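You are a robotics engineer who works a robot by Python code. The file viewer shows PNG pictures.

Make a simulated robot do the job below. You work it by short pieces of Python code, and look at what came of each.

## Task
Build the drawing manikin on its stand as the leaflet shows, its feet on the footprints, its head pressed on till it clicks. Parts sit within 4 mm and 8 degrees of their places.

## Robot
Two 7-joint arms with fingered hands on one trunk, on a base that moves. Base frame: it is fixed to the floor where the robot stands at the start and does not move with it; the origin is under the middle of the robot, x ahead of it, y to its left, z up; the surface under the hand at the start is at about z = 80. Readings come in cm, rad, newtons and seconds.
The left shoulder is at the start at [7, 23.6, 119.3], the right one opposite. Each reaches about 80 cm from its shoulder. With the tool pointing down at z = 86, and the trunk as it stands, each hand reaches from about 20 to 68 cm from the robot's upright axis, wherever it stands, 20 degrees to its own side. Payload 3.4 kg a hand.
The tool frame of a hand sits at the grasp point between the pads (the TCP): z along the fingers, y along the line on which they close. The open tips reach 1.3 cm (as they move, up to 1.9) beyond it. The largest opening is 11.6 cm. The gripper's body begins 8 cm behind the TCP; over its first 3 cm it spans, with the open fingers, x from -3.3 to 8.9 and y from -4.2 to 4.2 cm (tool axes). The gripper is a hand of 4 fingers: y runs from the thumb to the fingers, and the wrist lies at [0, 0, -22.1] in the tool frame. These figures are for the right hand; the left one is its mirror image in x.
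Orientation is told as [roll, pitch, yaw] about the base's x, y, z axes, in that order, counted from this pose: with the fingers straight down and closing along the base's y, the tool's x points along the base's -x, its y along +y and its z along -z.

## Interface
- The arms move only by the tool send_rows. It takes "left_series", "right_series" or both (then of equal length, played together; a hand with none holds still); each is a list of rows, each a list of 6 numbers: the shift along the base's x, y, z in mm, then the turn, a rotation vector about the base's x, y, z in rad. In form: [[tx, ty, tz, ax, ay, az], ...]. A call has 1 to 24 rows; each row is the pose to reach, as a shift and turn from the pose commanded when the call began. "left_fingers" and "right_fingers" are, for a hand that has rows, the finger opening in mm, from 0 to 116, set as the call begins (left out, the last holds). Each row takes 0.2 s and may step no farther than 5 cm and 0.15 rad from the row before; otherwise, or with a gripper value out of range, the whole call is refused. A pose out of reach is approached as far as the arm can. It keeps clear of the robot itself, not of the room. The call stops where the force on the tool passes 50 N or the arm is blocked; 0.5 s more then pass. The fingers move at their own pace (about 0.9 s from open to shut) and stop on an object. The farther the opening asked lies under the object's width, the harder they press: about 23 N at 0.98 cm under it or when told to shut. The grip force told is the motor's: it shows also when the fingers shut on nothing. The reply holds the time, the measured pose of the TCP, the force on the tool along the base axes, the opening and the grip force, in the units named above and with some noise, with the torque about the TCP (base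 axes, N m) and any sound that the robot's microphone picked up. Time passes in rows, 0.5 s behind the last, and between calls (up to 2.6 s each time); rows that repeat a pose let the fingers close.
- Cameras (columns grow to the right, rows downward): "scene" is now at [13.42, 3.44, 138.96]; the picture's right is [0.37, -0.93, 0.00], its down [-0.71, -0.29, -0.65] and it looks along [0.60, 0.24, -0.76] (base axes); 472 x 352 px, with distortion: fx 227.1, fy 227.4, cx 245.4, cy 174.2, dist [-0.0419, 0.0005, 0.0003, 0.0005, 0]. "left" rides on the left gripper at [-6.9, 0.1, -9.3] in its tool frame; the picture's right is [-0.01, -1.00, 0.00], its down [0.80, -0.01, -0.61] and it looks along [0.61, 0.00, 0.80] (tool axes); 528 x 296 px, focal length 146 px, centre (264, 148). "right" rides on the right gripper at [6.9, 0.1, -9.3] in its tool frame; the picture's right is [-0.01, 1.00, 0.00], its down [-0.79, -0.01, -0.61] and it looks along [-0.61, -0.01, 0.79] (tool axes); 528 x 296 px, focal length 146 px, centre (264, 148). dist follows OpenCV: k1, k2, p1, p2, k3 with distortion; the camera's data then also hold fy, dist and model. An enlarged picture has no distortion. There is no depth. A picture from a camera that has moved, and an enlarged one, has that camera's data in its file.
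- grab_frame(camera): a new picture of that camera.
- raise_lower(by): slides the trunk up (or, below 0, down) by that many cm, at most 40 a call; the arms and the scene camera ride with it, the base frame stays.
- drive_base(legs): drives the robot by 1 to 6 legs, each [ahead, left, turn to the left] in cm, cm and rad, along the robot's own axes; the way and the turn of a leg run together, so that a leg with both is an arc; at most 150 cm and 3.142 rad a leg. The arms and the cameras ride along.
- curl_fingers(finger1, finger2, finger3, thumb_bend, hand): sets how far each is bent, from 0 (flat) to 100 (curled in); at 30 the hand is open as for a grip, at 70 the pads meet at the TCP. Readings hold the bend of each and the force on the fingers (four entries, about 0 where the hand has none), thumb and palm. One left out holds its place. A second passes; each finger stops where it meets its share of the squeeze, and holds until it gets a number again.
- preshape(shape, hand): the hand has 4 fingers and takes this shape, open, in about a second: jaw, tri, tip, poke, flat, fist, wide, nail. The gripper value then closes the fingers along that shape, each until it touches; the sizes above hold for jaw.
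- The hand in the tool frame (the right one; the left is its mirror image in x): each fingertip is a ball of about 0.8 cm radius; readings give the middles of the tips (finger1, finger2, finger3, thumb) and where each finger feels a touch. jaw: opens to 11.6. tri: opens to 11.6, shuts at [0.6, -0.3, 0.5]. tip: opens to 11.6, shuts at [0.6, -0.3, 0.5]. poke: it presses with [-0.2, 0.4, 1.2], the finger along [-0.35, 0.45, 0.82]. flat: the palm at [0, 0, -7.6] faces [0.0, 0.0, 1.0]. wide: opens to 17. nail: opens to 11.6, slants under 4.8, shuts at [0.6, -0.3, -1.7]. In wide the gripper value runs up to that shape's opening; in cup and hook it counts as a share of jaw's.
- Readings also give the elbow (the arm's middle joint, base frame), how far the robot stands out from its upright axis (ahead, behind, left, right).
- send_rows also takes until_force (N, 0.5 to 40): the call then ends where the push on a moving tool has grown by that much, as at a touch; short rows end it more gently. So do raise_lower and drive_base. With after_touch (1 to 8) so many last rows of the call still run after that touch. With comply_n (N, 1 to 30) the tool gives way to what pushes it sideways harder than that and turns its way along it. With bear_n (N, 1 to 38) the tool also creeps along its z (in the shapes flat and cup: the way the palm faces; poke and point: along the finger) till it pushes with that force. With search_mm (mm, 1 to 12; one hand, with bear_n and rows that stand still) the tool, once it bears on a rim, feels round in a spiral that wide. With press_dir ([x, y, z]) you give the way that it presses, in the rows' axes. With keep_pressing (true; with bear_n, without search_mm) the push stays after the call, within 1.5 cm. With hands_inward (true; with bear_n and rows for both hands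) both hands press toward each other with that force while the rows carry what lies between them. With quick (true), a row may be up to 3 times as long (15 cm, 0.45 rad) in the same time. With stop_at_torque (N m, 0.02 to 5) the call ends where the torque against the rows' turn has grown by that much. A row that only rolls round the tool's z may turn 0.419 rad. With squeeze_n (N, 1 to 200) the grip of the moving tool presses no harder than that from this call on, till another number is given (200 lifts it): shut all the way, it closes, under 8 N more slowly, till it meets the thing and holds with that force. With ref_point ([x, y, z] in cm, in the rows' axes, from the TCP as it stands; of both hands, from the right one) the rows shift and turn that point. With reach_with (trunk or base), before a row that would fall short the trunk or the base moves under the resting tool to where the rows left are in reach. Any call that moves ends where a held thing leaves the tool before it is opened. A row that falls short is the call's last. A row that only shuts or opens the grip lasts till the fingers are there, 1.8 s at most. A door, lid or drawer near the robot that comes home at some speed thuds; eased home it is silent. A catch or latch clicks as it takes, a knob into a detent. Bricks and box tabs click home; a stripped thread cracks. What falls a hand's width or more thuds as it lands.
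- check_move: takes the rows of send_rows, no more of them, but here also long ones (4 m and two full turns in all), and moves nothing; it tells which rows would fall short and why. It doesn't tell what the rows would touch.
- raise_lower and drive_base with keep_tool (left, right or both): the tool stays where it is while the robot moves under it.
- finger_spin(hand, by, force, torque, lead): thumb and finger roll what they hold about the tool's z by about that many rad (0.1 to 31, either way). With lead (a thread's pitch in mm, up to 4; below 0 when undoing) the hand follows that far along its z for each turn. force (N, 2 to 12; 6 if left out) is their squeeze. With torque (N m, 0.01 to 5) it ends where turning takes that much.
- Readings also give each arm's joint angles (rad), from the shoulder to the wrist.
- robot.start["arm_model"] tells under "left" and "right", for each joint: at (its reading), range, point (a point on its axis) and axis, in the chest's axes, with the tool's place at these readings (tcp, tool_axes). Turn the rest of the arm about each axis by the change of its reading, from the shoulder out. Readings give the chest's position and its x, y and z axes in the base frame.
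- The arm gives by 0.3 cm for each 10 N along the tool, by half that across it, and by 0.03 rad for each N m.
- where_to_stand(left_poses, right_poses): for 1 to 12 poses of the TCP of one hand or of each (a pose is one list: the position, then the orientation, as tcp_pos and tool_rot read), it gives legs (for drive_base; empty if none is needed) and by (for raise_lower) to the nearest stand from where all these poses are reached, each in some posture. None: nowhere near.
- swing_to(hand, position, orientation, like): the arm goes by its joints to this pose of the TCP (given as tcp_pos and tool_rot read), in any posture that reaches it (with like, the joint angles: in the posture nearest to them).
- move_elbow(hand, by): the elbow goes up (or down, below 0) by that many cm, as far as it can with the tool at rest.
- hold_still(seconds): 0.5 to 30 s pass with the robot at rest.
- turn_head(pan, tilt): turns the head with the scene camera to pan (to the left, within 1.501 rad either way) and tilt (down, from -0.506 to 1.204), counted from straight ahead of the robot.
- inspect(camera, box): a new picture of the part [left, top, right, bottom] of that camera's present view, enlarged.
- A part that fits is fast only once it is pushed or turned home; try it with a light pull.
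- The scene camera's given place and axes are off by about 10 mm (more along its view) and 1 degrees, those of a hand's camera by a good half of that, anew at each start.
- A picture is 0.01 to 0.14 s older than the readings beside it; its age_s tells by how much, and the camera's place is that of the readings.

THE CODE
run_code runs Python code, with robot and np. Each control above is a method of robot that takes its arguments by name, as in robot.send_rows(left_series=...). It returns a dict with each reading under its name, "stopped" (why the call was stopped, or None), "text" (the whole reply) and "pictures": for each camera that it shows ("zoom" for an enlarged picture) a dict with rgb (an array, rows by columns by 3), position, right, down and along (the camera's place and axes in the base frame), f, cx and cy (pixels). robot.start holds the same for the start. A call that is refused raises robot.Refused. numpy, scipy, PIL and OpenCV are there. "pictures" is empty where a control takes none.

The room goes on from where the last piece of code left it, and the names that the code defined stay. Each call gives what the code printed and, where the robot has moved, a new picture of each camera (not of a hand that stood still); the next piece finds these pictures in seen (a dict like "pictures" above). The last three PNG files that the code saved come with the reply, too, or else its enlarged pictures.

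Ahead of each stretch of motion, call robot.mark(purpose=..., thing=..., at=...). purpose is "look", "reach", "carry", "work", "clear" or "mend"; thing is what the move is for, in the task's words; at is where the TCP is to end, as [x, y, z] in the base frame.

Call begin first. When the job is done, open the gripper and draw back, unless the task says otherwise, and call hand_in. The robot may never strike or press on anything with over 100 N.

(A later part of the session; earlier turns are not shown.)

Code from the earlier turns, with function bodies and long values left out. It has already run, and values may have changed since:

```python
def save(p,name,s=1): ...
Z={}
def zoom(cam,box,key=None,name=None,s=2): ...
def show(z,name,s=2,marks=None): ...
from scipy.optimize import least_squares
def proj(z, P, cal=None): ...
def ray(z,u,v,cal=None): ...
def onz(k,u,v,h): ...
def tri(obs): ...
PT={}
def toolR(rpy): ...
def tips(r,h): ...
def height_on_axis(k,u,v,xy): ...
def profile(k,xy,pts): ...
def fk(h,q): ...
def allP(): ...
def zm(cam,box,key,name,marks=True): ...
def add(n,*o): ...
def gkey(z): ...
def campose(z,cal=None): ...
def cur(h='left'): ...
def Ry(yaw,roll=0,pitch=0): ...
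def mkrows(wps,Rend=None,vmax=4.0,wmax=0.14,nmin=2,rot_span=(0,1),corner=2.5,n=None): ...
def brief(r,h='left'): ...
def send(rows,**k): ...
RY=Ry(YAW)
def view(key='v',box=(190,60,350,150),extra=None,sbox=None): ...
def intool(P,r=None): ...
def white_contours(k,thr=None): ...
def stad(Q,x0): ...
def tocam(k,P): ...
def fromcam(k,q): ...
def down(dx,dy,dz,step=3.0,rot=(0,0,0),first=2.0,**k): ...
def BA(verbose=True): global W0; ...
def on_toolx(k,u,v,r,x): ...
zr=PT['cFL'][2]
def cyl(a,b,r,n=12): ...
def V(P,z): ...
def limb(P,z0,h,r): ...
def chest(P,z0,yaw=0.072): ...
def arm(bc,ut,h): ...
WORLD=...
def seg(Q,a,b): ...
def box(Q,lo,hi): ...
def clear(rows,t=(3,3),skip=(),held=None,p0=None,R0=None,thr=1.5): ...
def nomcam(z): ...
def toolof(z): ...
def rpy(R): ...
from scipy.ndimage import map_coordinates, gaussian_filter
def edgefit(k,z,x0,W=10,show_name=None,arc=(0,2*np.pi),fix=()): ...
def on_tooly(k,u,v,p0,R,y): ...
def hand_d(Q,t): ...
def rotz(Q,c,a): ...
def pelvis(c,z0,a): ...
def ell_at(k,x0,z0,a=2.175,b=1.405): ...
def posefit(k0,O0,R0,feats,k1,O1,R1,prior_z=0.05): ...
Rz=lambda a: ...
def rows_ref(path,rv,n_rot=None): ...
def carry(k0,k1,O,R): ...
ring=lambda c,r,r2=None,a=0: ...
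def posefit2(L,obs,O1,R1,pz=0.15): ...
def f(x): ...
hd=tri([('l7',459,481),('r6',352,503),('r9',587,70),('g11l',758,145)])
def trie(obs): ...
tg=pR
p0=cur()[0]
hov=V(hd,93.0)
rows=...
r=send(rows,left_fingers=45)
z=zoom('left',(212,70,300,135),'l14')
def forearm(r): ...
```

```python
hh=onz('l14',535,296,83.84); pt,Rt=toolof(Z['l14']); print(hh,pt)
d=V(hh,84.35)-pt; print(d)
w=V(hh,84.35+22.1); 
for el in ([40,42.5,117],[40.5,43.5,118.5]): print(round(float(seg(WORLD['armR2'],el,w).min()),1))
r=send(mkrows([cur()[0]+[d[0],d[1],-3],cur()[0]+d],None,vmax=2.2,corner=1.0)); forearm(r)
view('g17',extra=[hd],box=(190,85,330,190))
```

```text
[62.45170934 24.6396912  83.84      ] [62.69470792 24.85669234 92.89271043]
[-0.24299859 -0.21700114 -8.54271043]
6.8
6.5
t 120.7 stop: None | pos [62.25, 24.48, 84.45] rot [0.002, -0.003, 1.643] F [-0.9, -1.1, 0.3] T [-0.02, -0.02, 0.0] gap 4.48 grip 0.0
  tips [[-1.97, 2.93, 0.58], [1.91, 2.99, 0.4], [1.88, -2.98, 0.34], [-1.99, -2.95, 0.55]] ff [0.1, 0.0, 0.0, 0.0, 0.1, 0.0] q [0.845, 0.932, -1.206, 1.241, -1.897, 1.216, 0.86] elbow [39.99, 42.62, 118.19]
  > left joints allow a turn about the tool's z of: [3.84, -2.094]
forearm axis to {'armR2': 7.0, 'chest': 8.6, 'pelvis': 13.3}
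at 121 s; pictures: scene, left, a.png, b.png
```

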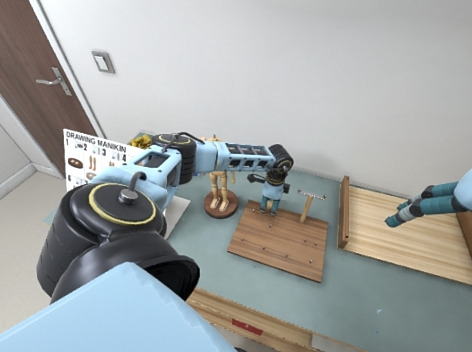

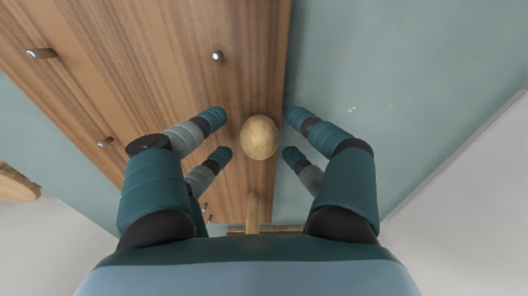

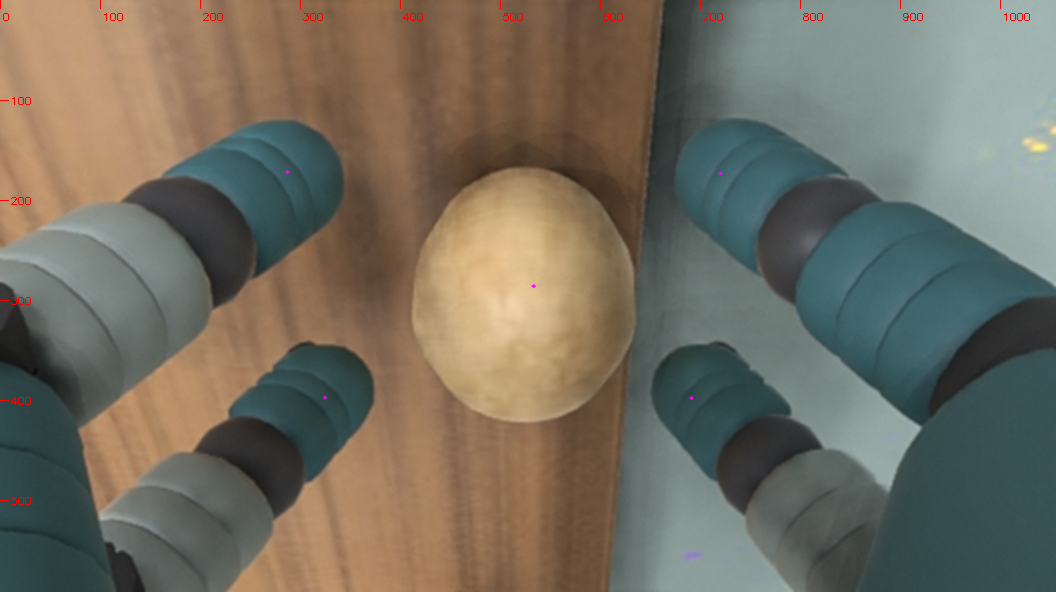

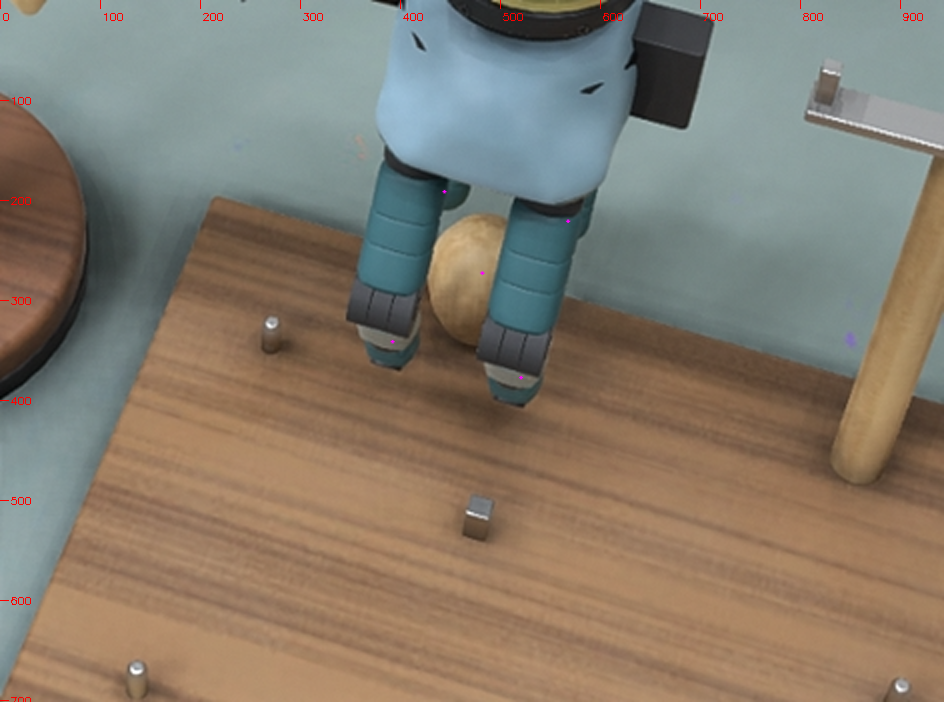

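```python
r=send([[2.0,0.1,0,0,0,0]])
zoom('left',(212,100,300,175),'g17bl','a.png')
r=send([[0,0,0,0,0,0]]*2,left_fingers=8,squeeze_n=16)
zoom('left',(212,100,300,175),'g18l','b.png'); zoom('scene',(245,180,300,225),'g18s','c.png')
```

```text
t 121.2 stop: None | pos [62.63, 24.48, 84.45] rot [0.002, -0.003, 1.643] F [0.5, -0.5, 0.2] T [0.0, -0.02, -0.01] gap 4.48 grip 0.0
  tips [[-1.97, 2.93, 0.58], [1.91, 2.99, 0.4], [1.88, -2.98, 0.34], [-1.99, -2.95, 0.55]] ff [0.0, 0.0, 0.1, 0.0, 0.1, 0.0] q [0.848, 0.925, -1.204, 1.225, -1.897, 1.216, 0.852] elbow [40.34, 42.49, 118.31]
  > left joints allow a turn about the tool's z of: [3.84, -2.094]
t 123.1 stop: None | pos [62.62, 24.5, 84.47] rot [0.0, -0.003, 1.643] F [1.2, -0.1, 0.7] T [-0.02, 0.01, 0.01] gap 1.02 grip 7.2
  tips [[-1.88, 0.77, 0.32], [1.87, 0.85, 0.38], [1.89, -0.93, 0.28], [-1.88, -1.09, 0.25]] ff [5.2, 7.8, 5.2, 0.1, 8.0, 0.0] q [0.848, 0.925, -1.204, 1.227, -1.897, 1.216, 0.852] elbow [40.34, 42.49, 118.31]
  > left_mean force: [0.08, 0.01, 0.26]
  > left_touch: [[-1.43, 0.63, 0.4], [1.38, 0.46, 0.37], [1.39, -0.66, 0.4], [-1.59, -0.83, 0.46]]
  > right_mean force: [0.13, 0.05, -0.08]
  > left joints allow a turn about the tool's z of: [3.84, -2.094]
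at 123 s; pictures: scene, left, a.png, b.png, c.png
```

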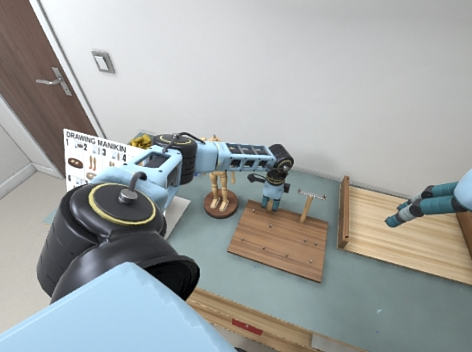

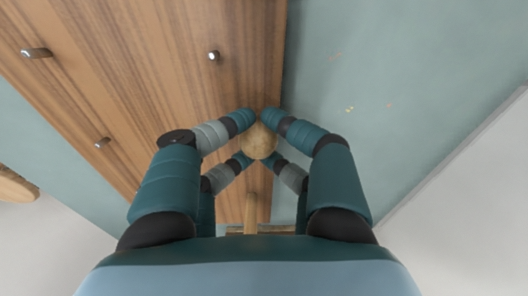

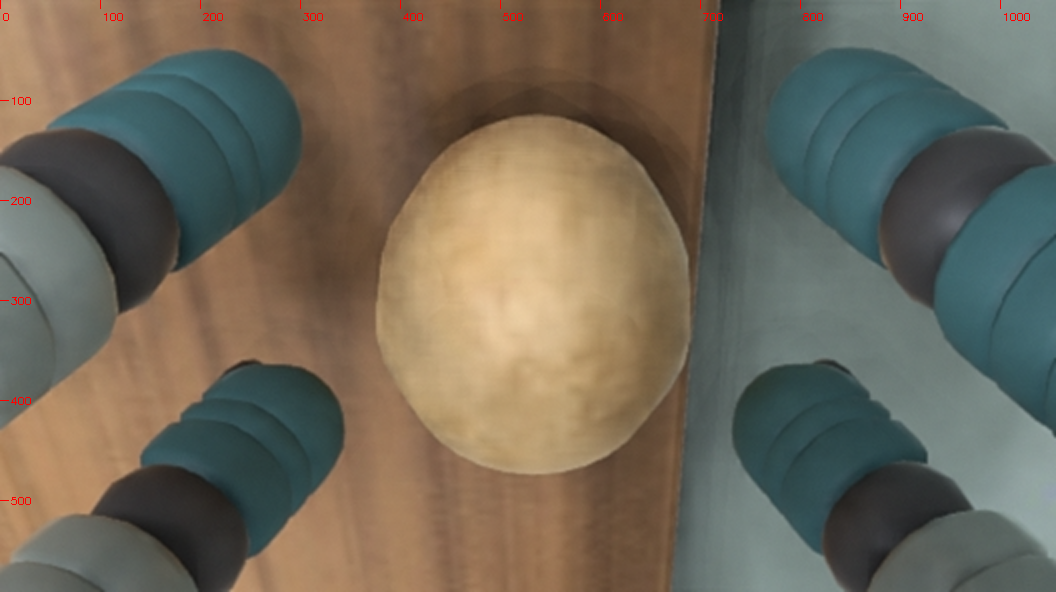

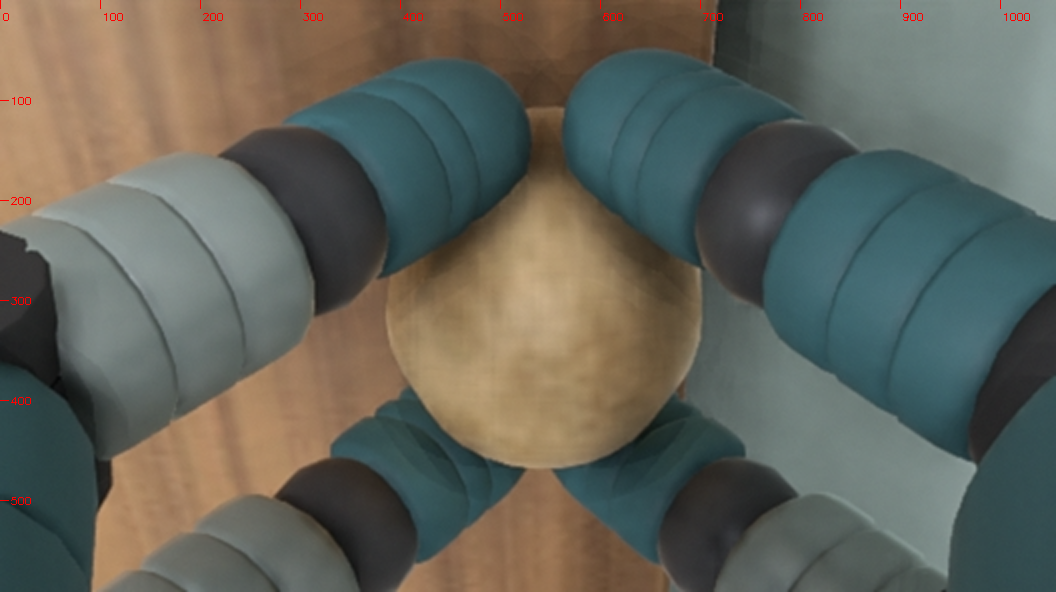

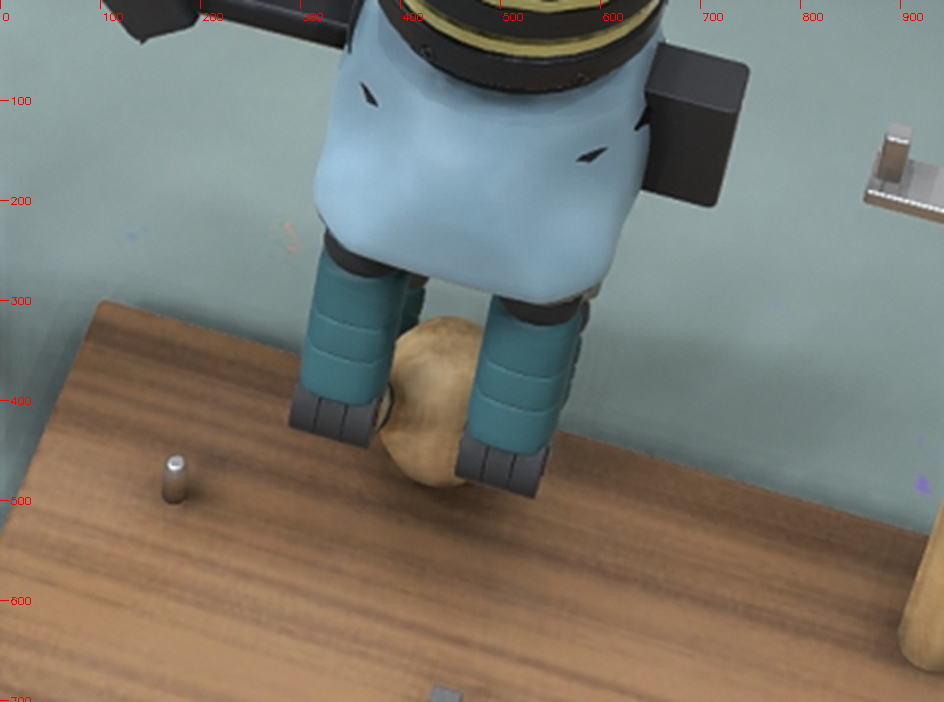

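```python
WORLD.pop('head',None)
pg=cur()[0]; nk=np.array([58.2,42.72,112.7])
pre=V(nk,116.7)+RY[:,0]*3.0
rows=mkrows([V(pg,111.5),pre+[0.8,-4,0.2],pre],None,vmax=3.8,corner=[7,2]); print(len(rows),pre)
print((np.array(rows)[:,:3]/10+pg).round(1).tolist()); clear(rows,t=(0.9,0.9),held=[([0,0,-0.2],[0,0,1.5],1.66)],thr=2.5)
print(robot.check_move(left_series=rows)['text'])
```

```text
15 [ 58.41710354  39.72786597 116.7       ]
[[62.6, 24.5, 85.0], [62.6, 24.5, 86.5], [62.6, 24.5, 89.0], [62.6, 24.5, 92.5], [62.6, 24.5, 96.3], [62.6, 24.5, 100.1], [62.6, 24.5, 103.9], [62.5, 24.8, 107.6], [62.1, 26.3, 111.1], [61.3, 29.0, 113.6], [60.3, 32.2, 115.2], [59.4, 35.3, 116.6], [58.8, 37.8, 116.8], [58.5, 39.2, 116.7], [58.4, 39.7, 116.7]]
near: {('post', 'box'): (1.86, 0), ('chest', 'held0'): (1.93, 14)}
every row is in reach
left fingertips at the last pose, as now bent (base frame): [[57.4, 41.6, 116.4], [57.6, 37.8, 116.4], [59.4, 38.0, 116.4], [59.3, 41.8, 116.3]]
at 123 s; pictures: scene
```

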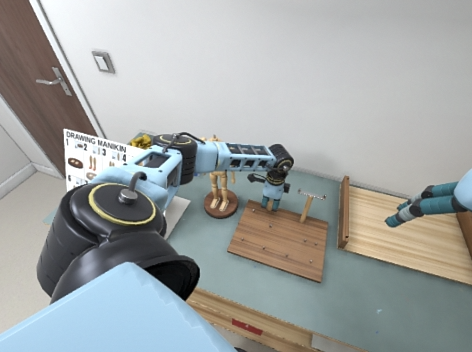

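```python
robot.mark(purpose='carry',thing='head',at=[58.2,42.7,114.5])
r=send(rows)
zoom('left',(212,100,300,175),'h13l','a.png')
z=zoom('scene',(187,102,257,160),'h13s','b.png'); print(proj(z,[PT['m_neck'],PT['m_pegR']]))
z=zoom('left',(205,15,305,115),'h13l2','c.png'); print(proj(z,[PT['m_neck']]))
```

```text
t 126.6 stop: None | pos [58.45, 39.87, 116.64] rot [0.0, -0.001, 1.643] F [-0.8, 0.1, -0.3] T [-0.01, -0.01, 0.01] gap 1.02 grip 5.4
  tips [[-1.89, 0.91, 0.28], [1.92, 0.98, 0.32], [1.85, -0.96, 0.27], [-1.85, -1.13, 0.43]] ff [2.3, 4.4, 2.7, 0.0, 4.9, 0.0] q [1.229, 1.592, -0.944, 1.714, -1.524, 1.848, 0.7] elbow [32.56, 54.41, 130.54]
  > left_touch: [[-1.35, 0.69, 0.48], [1.4, 0.63, 0.56], [1.42, -0.72, 0.44], [-1.4, -0.78, 0.5]]
  > left joints allow a turn about the tool's z of: [3.665, -2.269]
[[385.9846779  391.15015911]
 [543.83294985 539.43089064]]
[548.55421251 437.39867007]
at 127 s; pictures: scene, left, a.png, b.png, c.png
```

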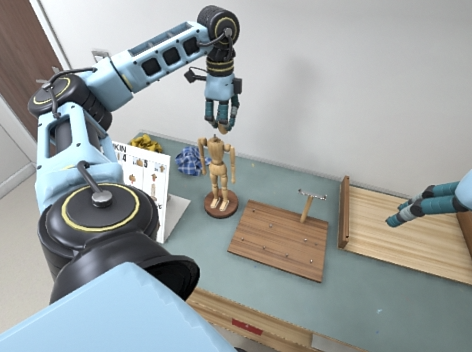

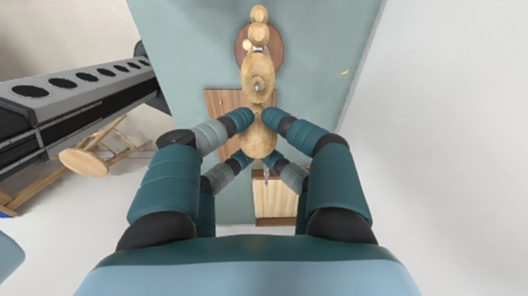

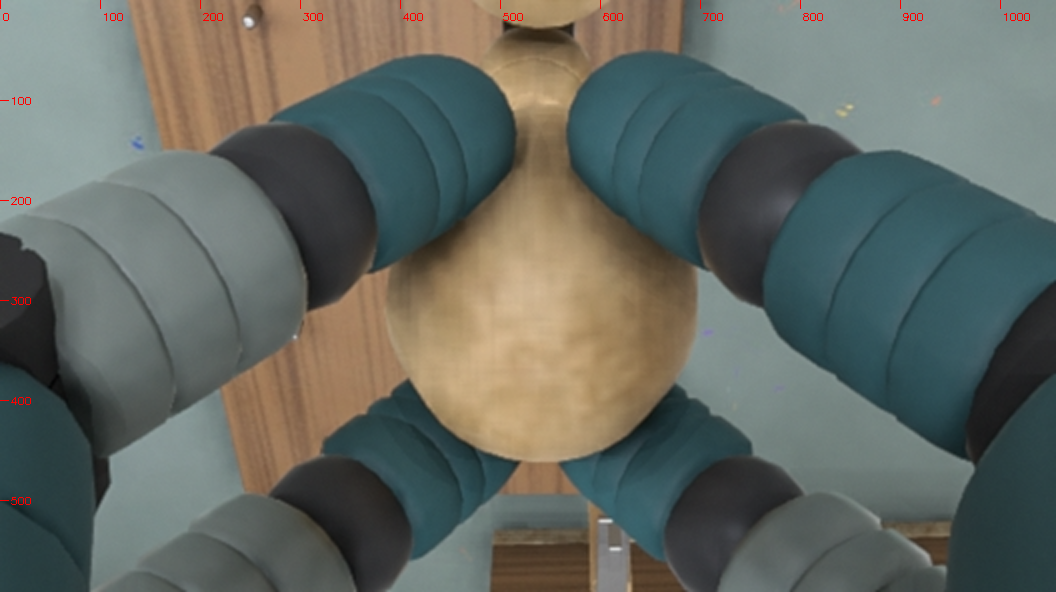

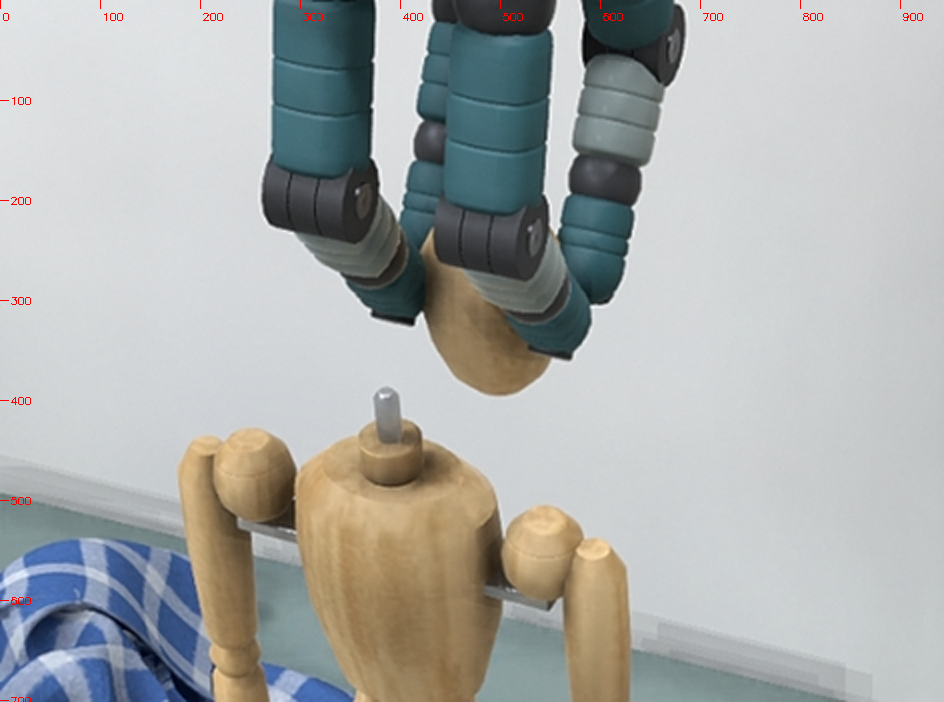

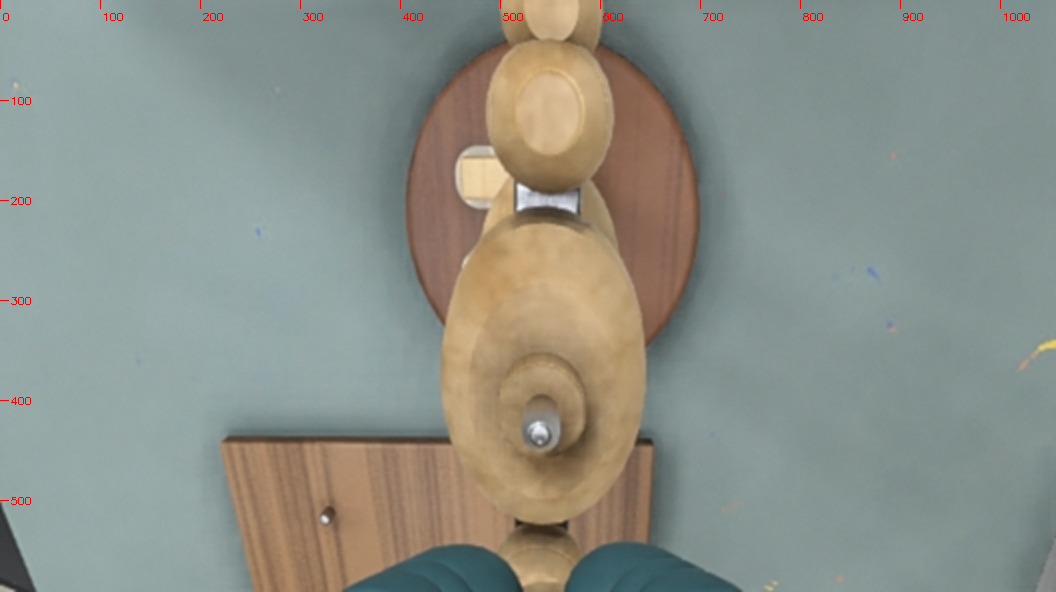

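```python
from scipy.spatial import ConvexHull
from scipy.interpolate import PchipInterpolator
KN=np.array([0,0.08,0.22,0.4,0.58,0.75,0.88,0.96,1.0])
def eggpts(O,R,prof):
    Hh=prof[0]; f=PchipInterpolator(KN,prof[1:]); s=(1-np.cos(np.linspace(0,np.pi,26)))/2; a=np.linspace(0,2*np.pi,48,endpoint=False)
    r=f(s); return O+np.stack([np.outer(r,np.cos(a)).ravel(),np.outer(r,np.sin(a)).ravel(),np.repeat(s*Hh,48)],1)@R.T
ANG=np.linspace(0,2*np.pi,60,endpoint=False); NN=np.c_[np.cos(ANG),np.sin(ANG)]
def support(k,O,R,prof):
    U=proj(Z[k],eggpts(O,R,prof)); D=U@NN.T; j=D.argmax(0); return U[j],D.max(0)
def edges(k,O,R,prof,W):
    im=gaussian_filter(np.array(Z[k]['rgb'],float),(0.6,0.6,0)); P,h=support(k,O,R,prof); o=np.arange(-W,W+.01,0.25); Sx=P[:,None,:]+o[None,:,None]*NN[:,None,:]
    samp=lambda S_: np.stack([map_coordinates(im[...,c],[S_[...,1]/2-.5,S_[...,0]/2-.5],order=1,mode='nearest') for c in range(3)],-1)
    g=np.linalg.norm(np.gradient(samp(Sx),axis=1),axis=2); j=g.argmax(1); Q=P+o[j][:,None]*NN
    ci=samp(Q-5*NN); co=samp(Q+5*NN)
    wood=lambda c:(c[:,0]>c[:,2]*1.25)&(c[:,0]>70)&(c[:,1]>0.7*c[:,0])
    teal=lambda c:(c[:,0]<c[:,1]*0.8)|(c.max(1)<95)
    return Q,wood(ci)&(g.max(1)>0.5),teal(co)
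prof=np.array([4.8,0.7,1.05,1.38,1.6,1.66,1.5,1.1,0.6,0.1]); RK=['g17bl','l14','g13s','r9','s21']
off={k:np.zeros(2) for k in RK}; off['g17bl']=onz('g17bl',533.5,294.5,83.84)[:2]-hd[:2]; off['l14']=hh[:2]-hd[:2]
for W in (14,6,3):
    Es={k:edges(k,V(hd[:2]+off[k],zr),np.eye(3),prof,W if k in('g17bl','l14') else W/2+1) for k in RK}
    def f(x):
        pr=x[:10]; out=[]
        for i,k in enumerate(RK):
            Q,ok,_=Es[k]; _,h=support(k,V(hd[:2]+x[10+2*i:12+2*i],zr),np.eye(3),pr); out.append((h-(Q*NN).sum(1))[ok]/(2 if k=='g17bl' else 1))
        return np.r_[np.concatenate(out),x[10:]/0.12,(x[1:10]-[0.7,1.05,1.38,1.6,1.66,1.5,1.1,0.6,0.1])/0.25]
    s=least_squares(f,np.r_[prof,np.concatenate([off[k] for k in RK])],loss='cauchy',diff_step=None); prof=s.x[:10]; off={k:s.x[10+2*i:12+2*i] for i,k in enumerate(RK)}
print(prof.round(2),{k:(hd[:2]+v).round(2) for k,v in off.items()},np.median(abs(s.fun)))
O0=V(hd[:2]+off['g17bl'],zr); Oi,Ri=carry('g17bl','h13l',O0,np.eye(3)); print('if unshifted',Oi)
nkp,e=trie([('h13l2',539,433),('h13s',386,391)]); print('neck',nkp,e)
show(Z['g17bl'],'a.png',marks=support('g17bl',O0,np.eye(3),prof)[0]/2-.5); show(Z['h13s'],'b.png',marks=support('h13s',Oi,Ri,prof)[0]/2-.5); show(Z['h13l'],'c.png',marks=support('h13l',Oi,Ri,prof)[0]/2-.5)
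```

```text
[ 5.2   0.67  0.96  1.36  1.59  1.64  1.34  0.82 -0.18  0.1 ] {'g17bl': array([62.42, 24.64]), 'l14': array([62.46, 24.64]), 'g13s': array([62.53, 24.53]), 'r9': array([62.48, 24.67]), 's21': array([62.5 , 24.52])} 0.4362470955112485
if unshifted [ 58.35926342  39.84476116 113.62451924]
neck [ 58.15437087  42.78216956 112.69462131] [[2.6, 3.9], [-2.8, 1.0]]
at 127 s; pictures: a.png, b.png, c.png
```

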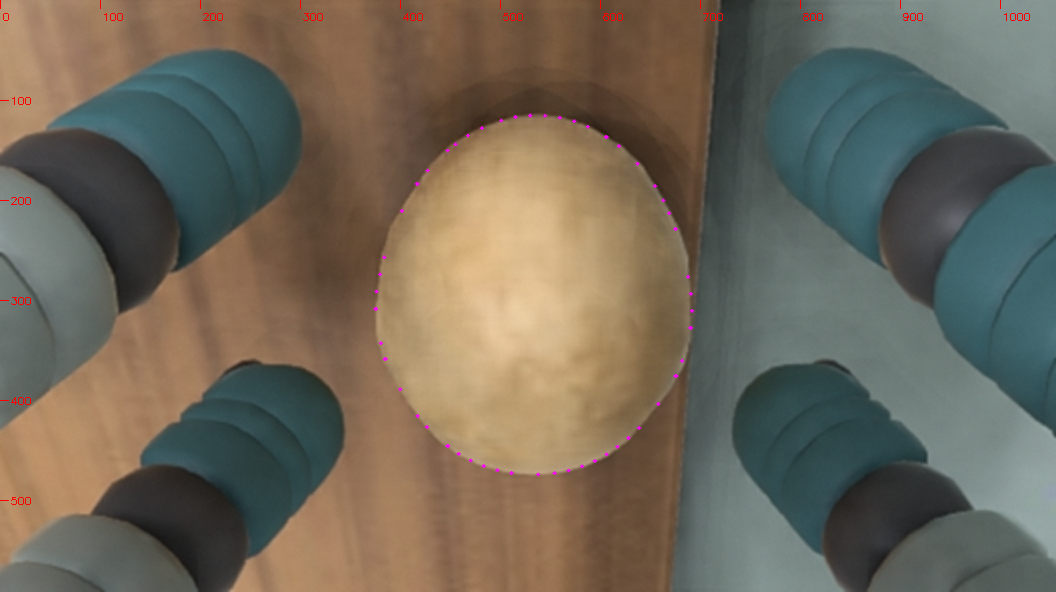

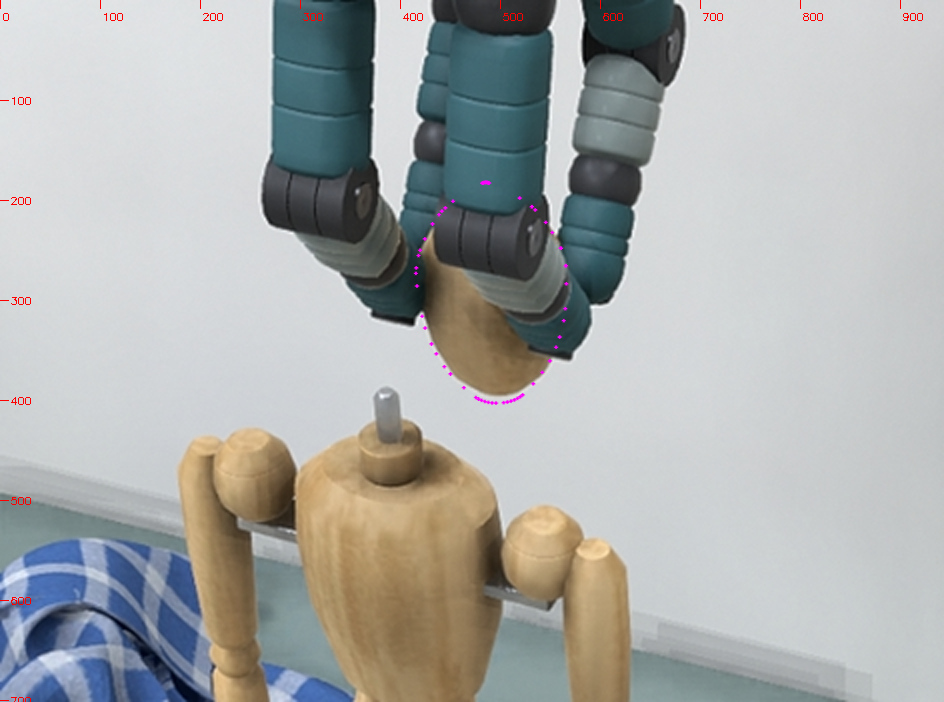

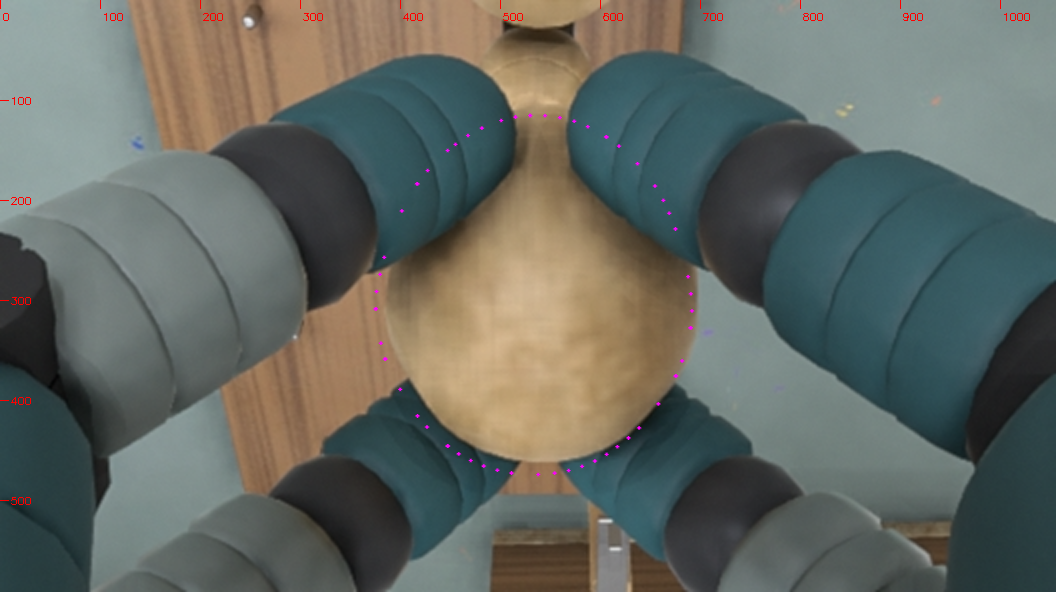

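```python
mouth=np.array([58.45,39.88,113.55]); tg=np.array([58.13,42.80,112.69]); d=tg+[0,0,0.45]-mouth
path=[[d[0]*s,d[1]*s,d[2]*w] for s,w in [(0.15,0),(0.5,0.1),(0.85,0.4),(1,0.8),(1,1)]]
r=send(rows_ref(path,[0,0,0]))
z=zoom('left',(212,60,300,175),'h14l'); m2,R2_=carry('h13l','h14l',mouth,np.eye(3)); print(m2)
ch=[onz('h13l2',u,v,109.0) for u,v in [(442,380),(646,380),(548,222)]]+[onz('h13l2',549,112,110.05)]
show(z,'a.png',marks=np.vstack([support('h14l',m2,R2_,prof)[0][::2],proj(z,ch)])/2-.5); print(proj(z,ch))
z=zoom('scene',(190,110,245,151),'h14s'); show(z,'b.png',marks=np.vstack([support('h14s',V(tg,m2[2]),np.eye(3),prof)[0][::2],proj(z,[tg,tg-[0,0,1.27]])])/2-.5); print(proj(z,[tg,m2,V(tg,m2[2])]))
```

```text
t 127.8 stop: None | pos [58.07, 42.72, 116.32] rot [0.0, -0.001, 1.643] F [0.2, 0.2, 0.2] T [0.03, -0.01, 0.04] gap 1.04 grip 5.4
  tips [[-1.89, 0.91, 0.28], [1.89, 0.92, 0.32], [1.9, -0.86, 0.32], [-1.88, -1.1, 0.32]] ff [2.6, 5.3, 2.7, 0.1, 5.4, 0.0] q [1.208, 1.669, -0.962, 1.7, -1.504, 1.81, 0.621] elbow [31.0, 55.56, 131.17]
  > left_touch: [[-1.35, 0.79, 0.43], [1.39, 0.67, 0.41], [1.41, -0.71, 0.43], [-1.5, -0.75, 0.47]]
  > left joints allow a turn about the tool's z of: [3.491, -2.269]
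[ 58.23973244  42.83224656 113.06400356]
[[456.44173131 239.58951843]
 [619.40411237 239.28499321]
 [541.40222723 127.57940364]
 [542.53215443  61.30059822]]
[[421.91804341 417.10013217]
 [421.58471587 394.15921721]
 [420.0779606  398.26066183]]
at 128 s; pictures: scene, left, a.png, b.png
```

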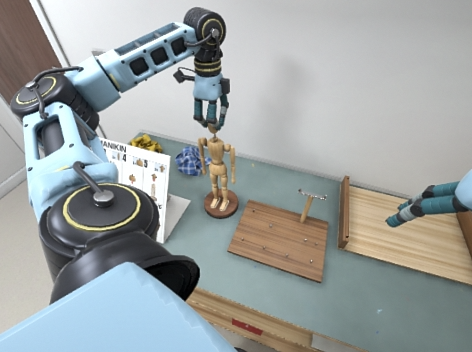

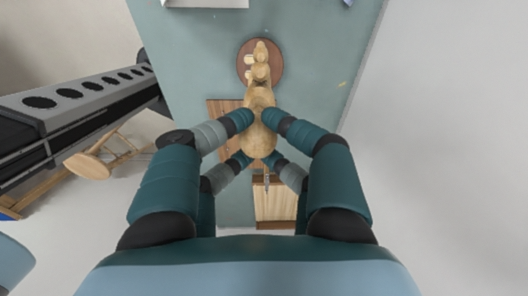

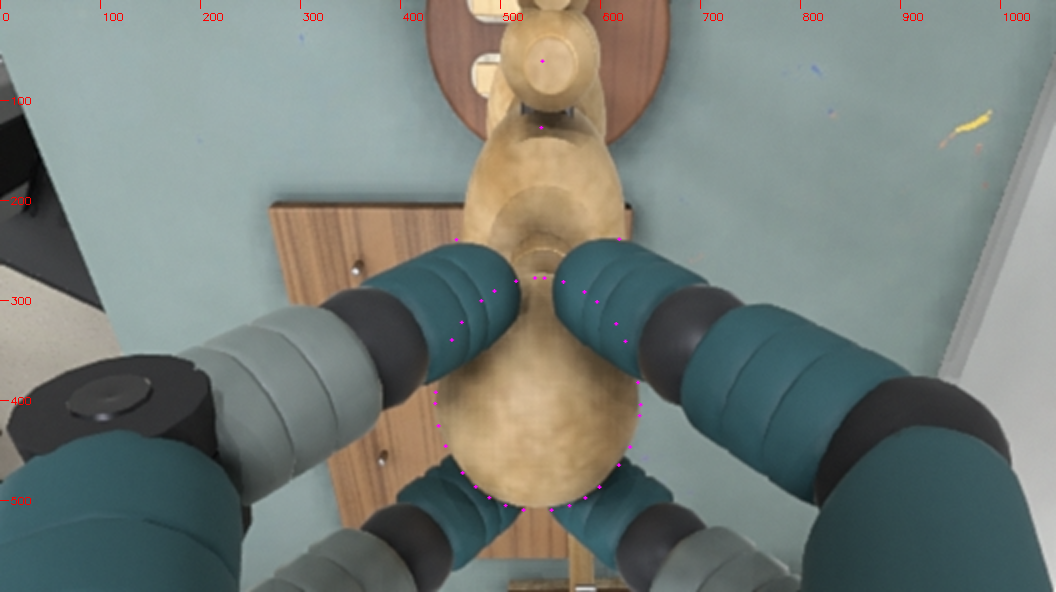

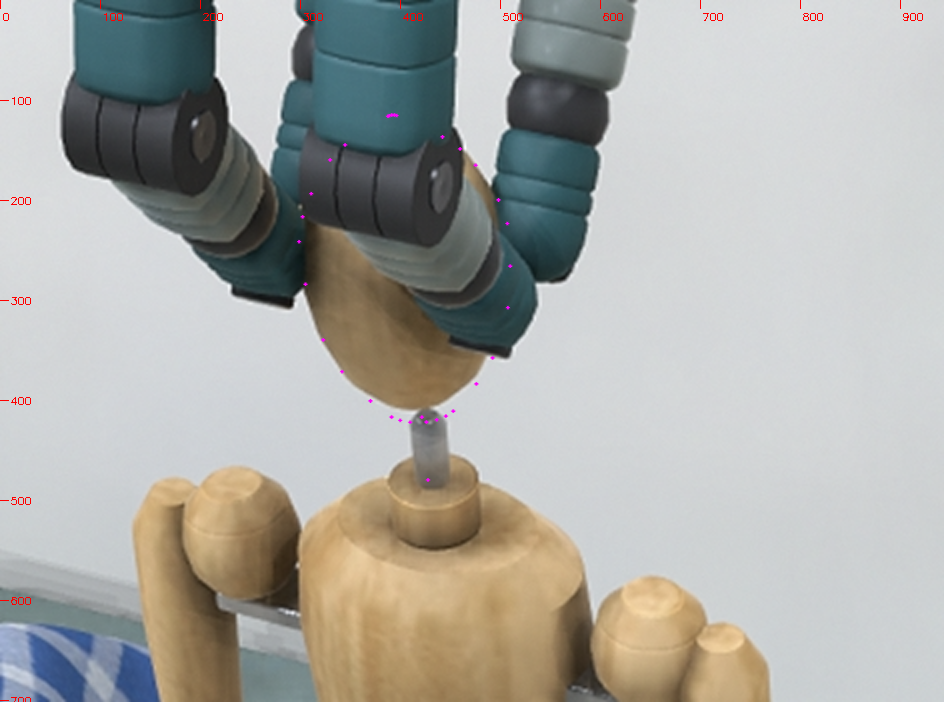

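```python
r=down(0.2,-1.15,20,first=1.0,step=2.5,until_force=4)
z=zoom('scene',(180,110,255,166),'i14s','b.png')
```

```text
t 130.4 stop: stopped in row 9 (left hand): the force on the tool changed by as much as was asked; the commanded pose now lies on the row's line, as far along as the tool got | pos [58.13, 42.55, 114.35] rot [0.002, -0.002, 1.642] F [-0.3, 0.2, 1.6] T [0.03, 0.01, -0.05] gap 1.05 grip 7.9
  tips [[-1.9, 0.8, 0.3], [1.89, 0.92, 0.32], [1.9, -0.86, 0.32], [-1.88, -1.02, 0.31]] ff [4.7, 7.0, 4.0, 0.0, 6.3, 0.0] q [1.176, 1.682, -0.993, 1.716, -1.503, 1.745, 0.621] elbow [30.88, 55.65, 131.26]
  > left_touch: [[-1.42, 0.61, 0.44], [1.36, 0.46, 0.47], [1.38, -0.74, 0.38], [-1.51, -0.69, 0.4]]
  > left joints allow a turn about the tool's z of: [3.491, -2.269]
  > heard: snap
  > stopped in row 9 (left hand): the force on the tool changed by as much as was asked; the commanded pose now lies on the row's line, as far along as the tool got
  moved [ 0.06 -0.17 -1.97]
at 130 s; pictures: scene, left, b.png
```

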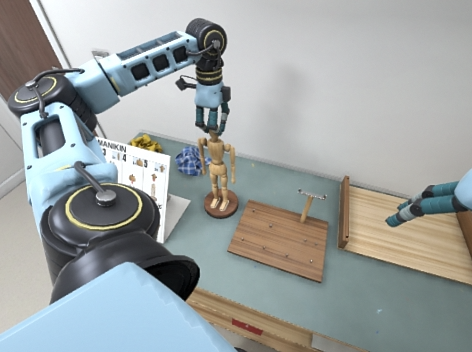

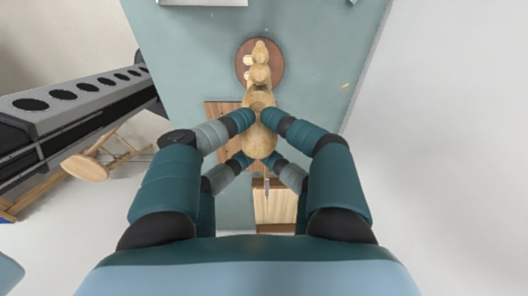

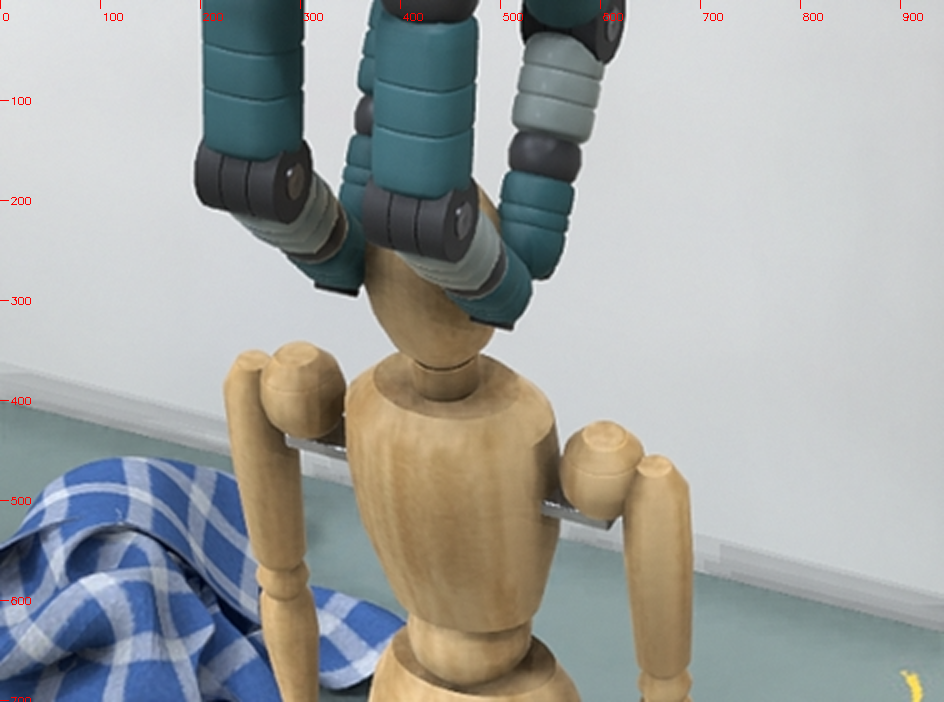

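```python
robot.mark(purpose='work',thing='head',at=[58.15,42.65,114.7])
zoom('scene',(195,125,240,170),'i14s2')
r=send([[0,0,1.5,0,0,0],[0,0,3.2,0,0,0]],until_force=4)
z=zoom('scene',(180,110,255,166),'i15s','b.png'); zoom('scene',(195,125,240,170),'i15s2')
A=np.hstack([np.array(Z[k]['rgb'])[:,60:412] for k in ('i14s2','i15s2')]); save(A,'a.png',2)
```

```text
t 131.5 stop: None | pos [58.06, 42.66, 114.66] rot [0.001, 0.001, 1.644] F [-0.9, 0.1, -1.2] T [0.0, -0.02, 0.02] gap 1.03 grip 5.2
  tips [[-1.95, 0.92, 0.32], [1.89, 0.92, 0.32], [1.9, -0.86, 0.32], [-1.88, -1.14, 0.28]] ff [2.5, 5.8, 2.8, 0.0, 5.6, 0.0] q [1.178, 1.682, -0.988, 1.716, -1.503, 1.752, 0.621] elbow [30.88, 55.65, 131.26]
  > left_touch: [[-1.37, 0.74, 0.35], [1.26, 0.65, 0.38], [1.41, -0.73, 0.4], [-1.4, -0.73, 0.49]]
  > left joints allow a turn about the tool's z of: [3.491, -2.269]
at 132 s; pictures: scene, b.png, a.png
```

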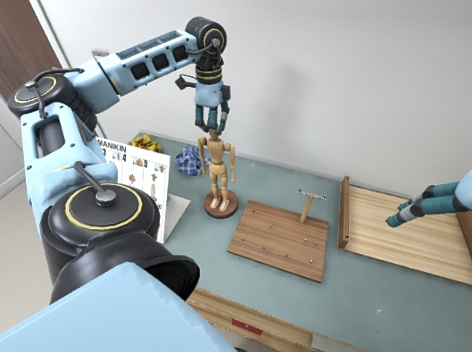

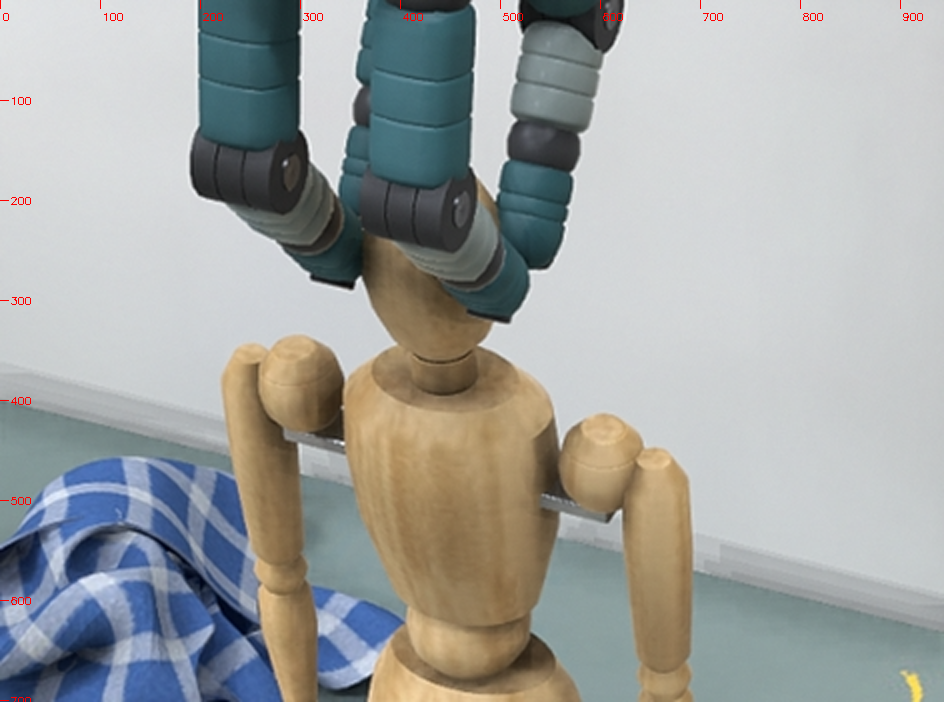

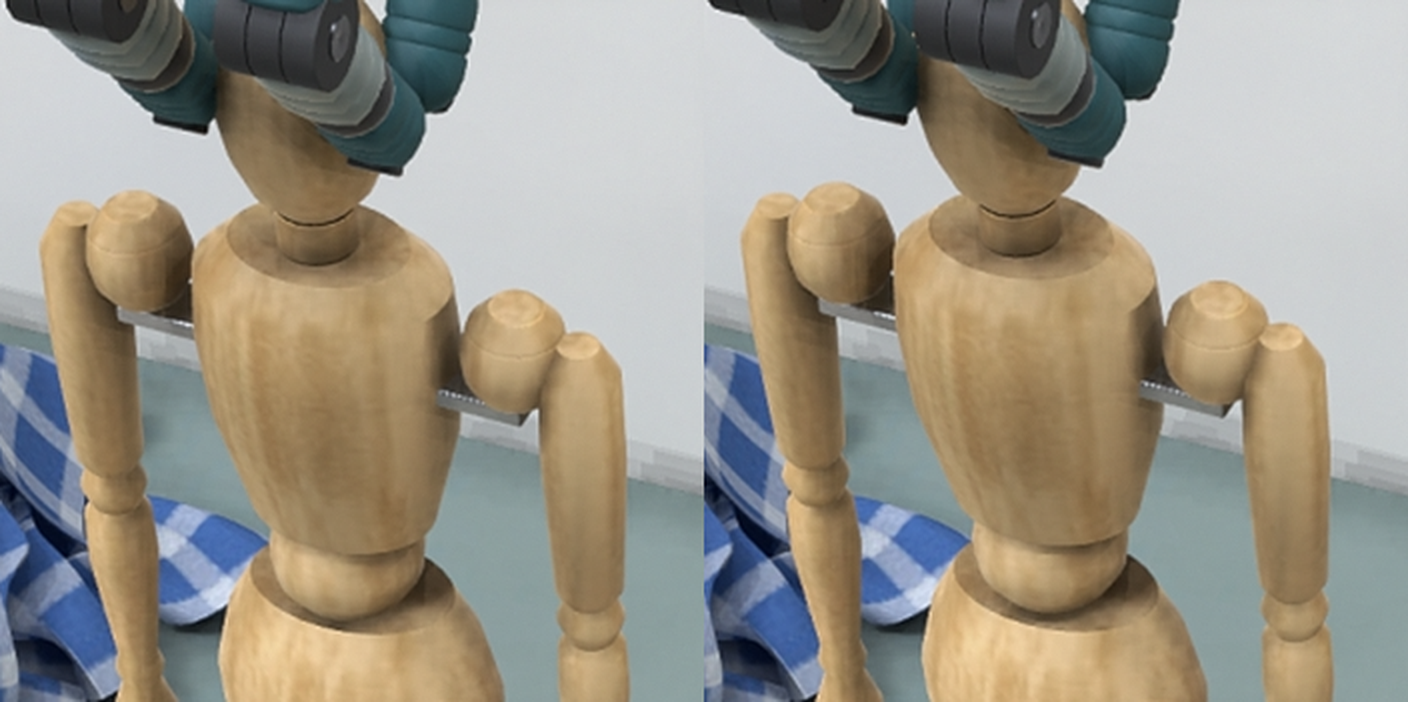

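```python
robot.mark(purpose='work',thing='head',at=[58.15,42.65,114.4])
r=send([[0,0,-1.5,0,0,0],[0,0,-2.8,0,0,0]],until_force=3)
WORLD['head']=cyl(V(tg,111.5),V(tg,116.3),1.66)
p0=cur()[0]; end=np.array([52.0,52.0,122.5])
rows=[[0,0,0,0,0,0]]*2+mkrows([p0+[0,0,7],end],None,vmax=3.2,corner=2.5)
clear(rows,t=(3.3,3.3)); c=robot.check_move(left_series=rows)['text']; print(c)
zoom('scene',(195,125,240,170),'i16s2','a.png')
```

```text
t 132.3 stop: None | pos [58.14, 42.7, 114.49] rot [0.001, 0.001, 1.644] F [0.0, -0.1, 0.2] T [0.03, 0.05, -0.01] gap 1.07 grip 6.6
  tips [[-1.95, 0.92, 0.32], [1.89, 0.92, 0.32], [1.9, -0.86, 0.32], [-1.88, -1.14, 0.28]] ff [3.5, 6.2, 4.1, 0.0, 6.3, 0.0] q [1.175, 1.684, -0.991, 1.717, -1.503, 1.745, 0.623] elbow [30.88, 55.65, 131.26]
  > left_touch: [[-1.45, 0.58, 0.52], [1.41, 0.59, 0.35], [1.45, -0.77, 0.34], [-1.35, -0.82, 0.44]]
  > left joints allow a turn about the tool's z of: [3.491, -2.269]
near: {('head', 'f1'): (1.26, 0), ('head', 'th'): (1.25, 2), ('head', 'f2'): (1.36, 0), ('head', 'f3'): (1.36, 3)}
every row is in reach
left fingertips at the last pose, as now bent (base frame): [[50.9, 53.7, 122.2], [51.1, 49.9, 122.2], [52.9, 50.1, 122.2], [52.8, 53.9, 122.2]]
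at 132 s; pictures: scene, a.png
```

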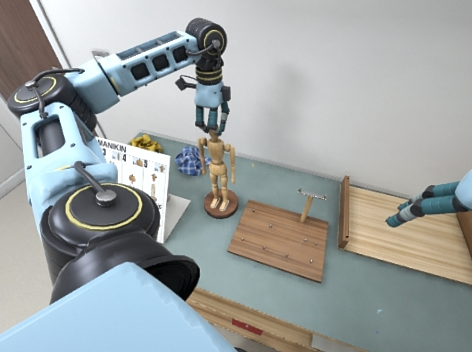

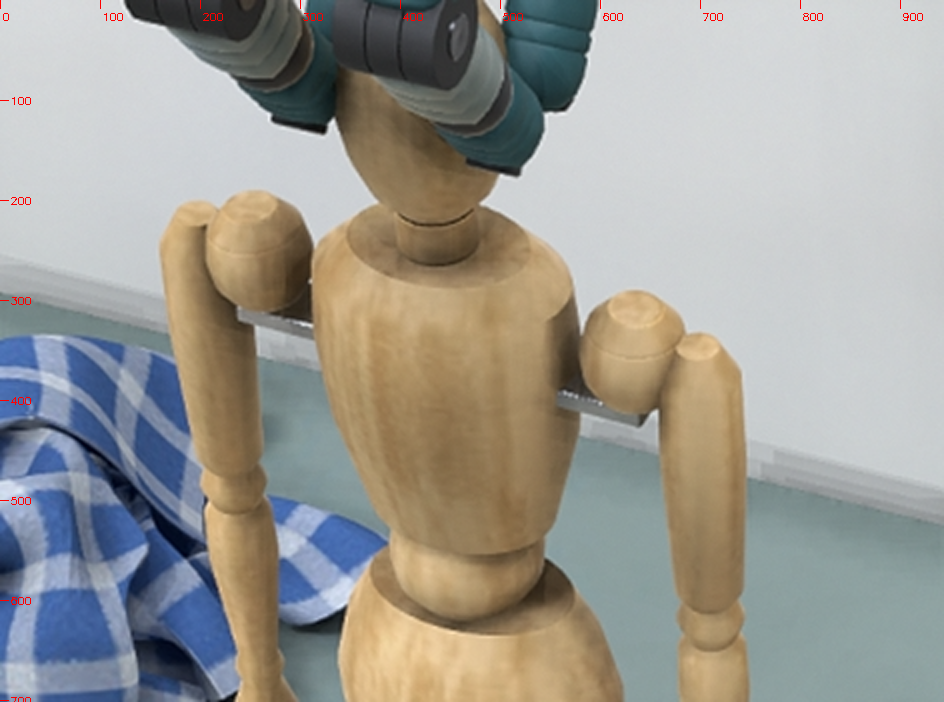

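```python
robot.mark(purpose='clear',thing='head',at=end.tolist())
r=send(rows,left_fingers=70)
zoom('scene',(175,112,265,225),'f1','a.png'); zoom('scene',(195,180,250,222),'f2','b.png'); zoom('left',(225,80,365,230),'f3','c.png')
```

```text
t 135.8 stop: None | pos [52.05, 52.0, 122.59] rot [0.001, 0.001, 1.644] F [0.3, -0.1, 0.2] T [0.01, 0.04, 0.0] gap 6.96 grip 0.0
  tips [[-1.91, 4.33, 0.55], [1.87, 4.26, 0.41], [1.88, -4.22, 0.6], [-1.88, -4.29, 0.43]] ff [0.0, 0.1, 0.1, 0.1, 0.1, 0.1] q [1.155, 1.99, -0.848, 1.705, -1.354, 1.878, 0.38] elbow [23.51, 57.9, 135.26]
  > left joints allow a turn about the tool's z of: [3.316, -2.618]
at 136 s; pictures: scene, left, a.png, b.png, c.png
```

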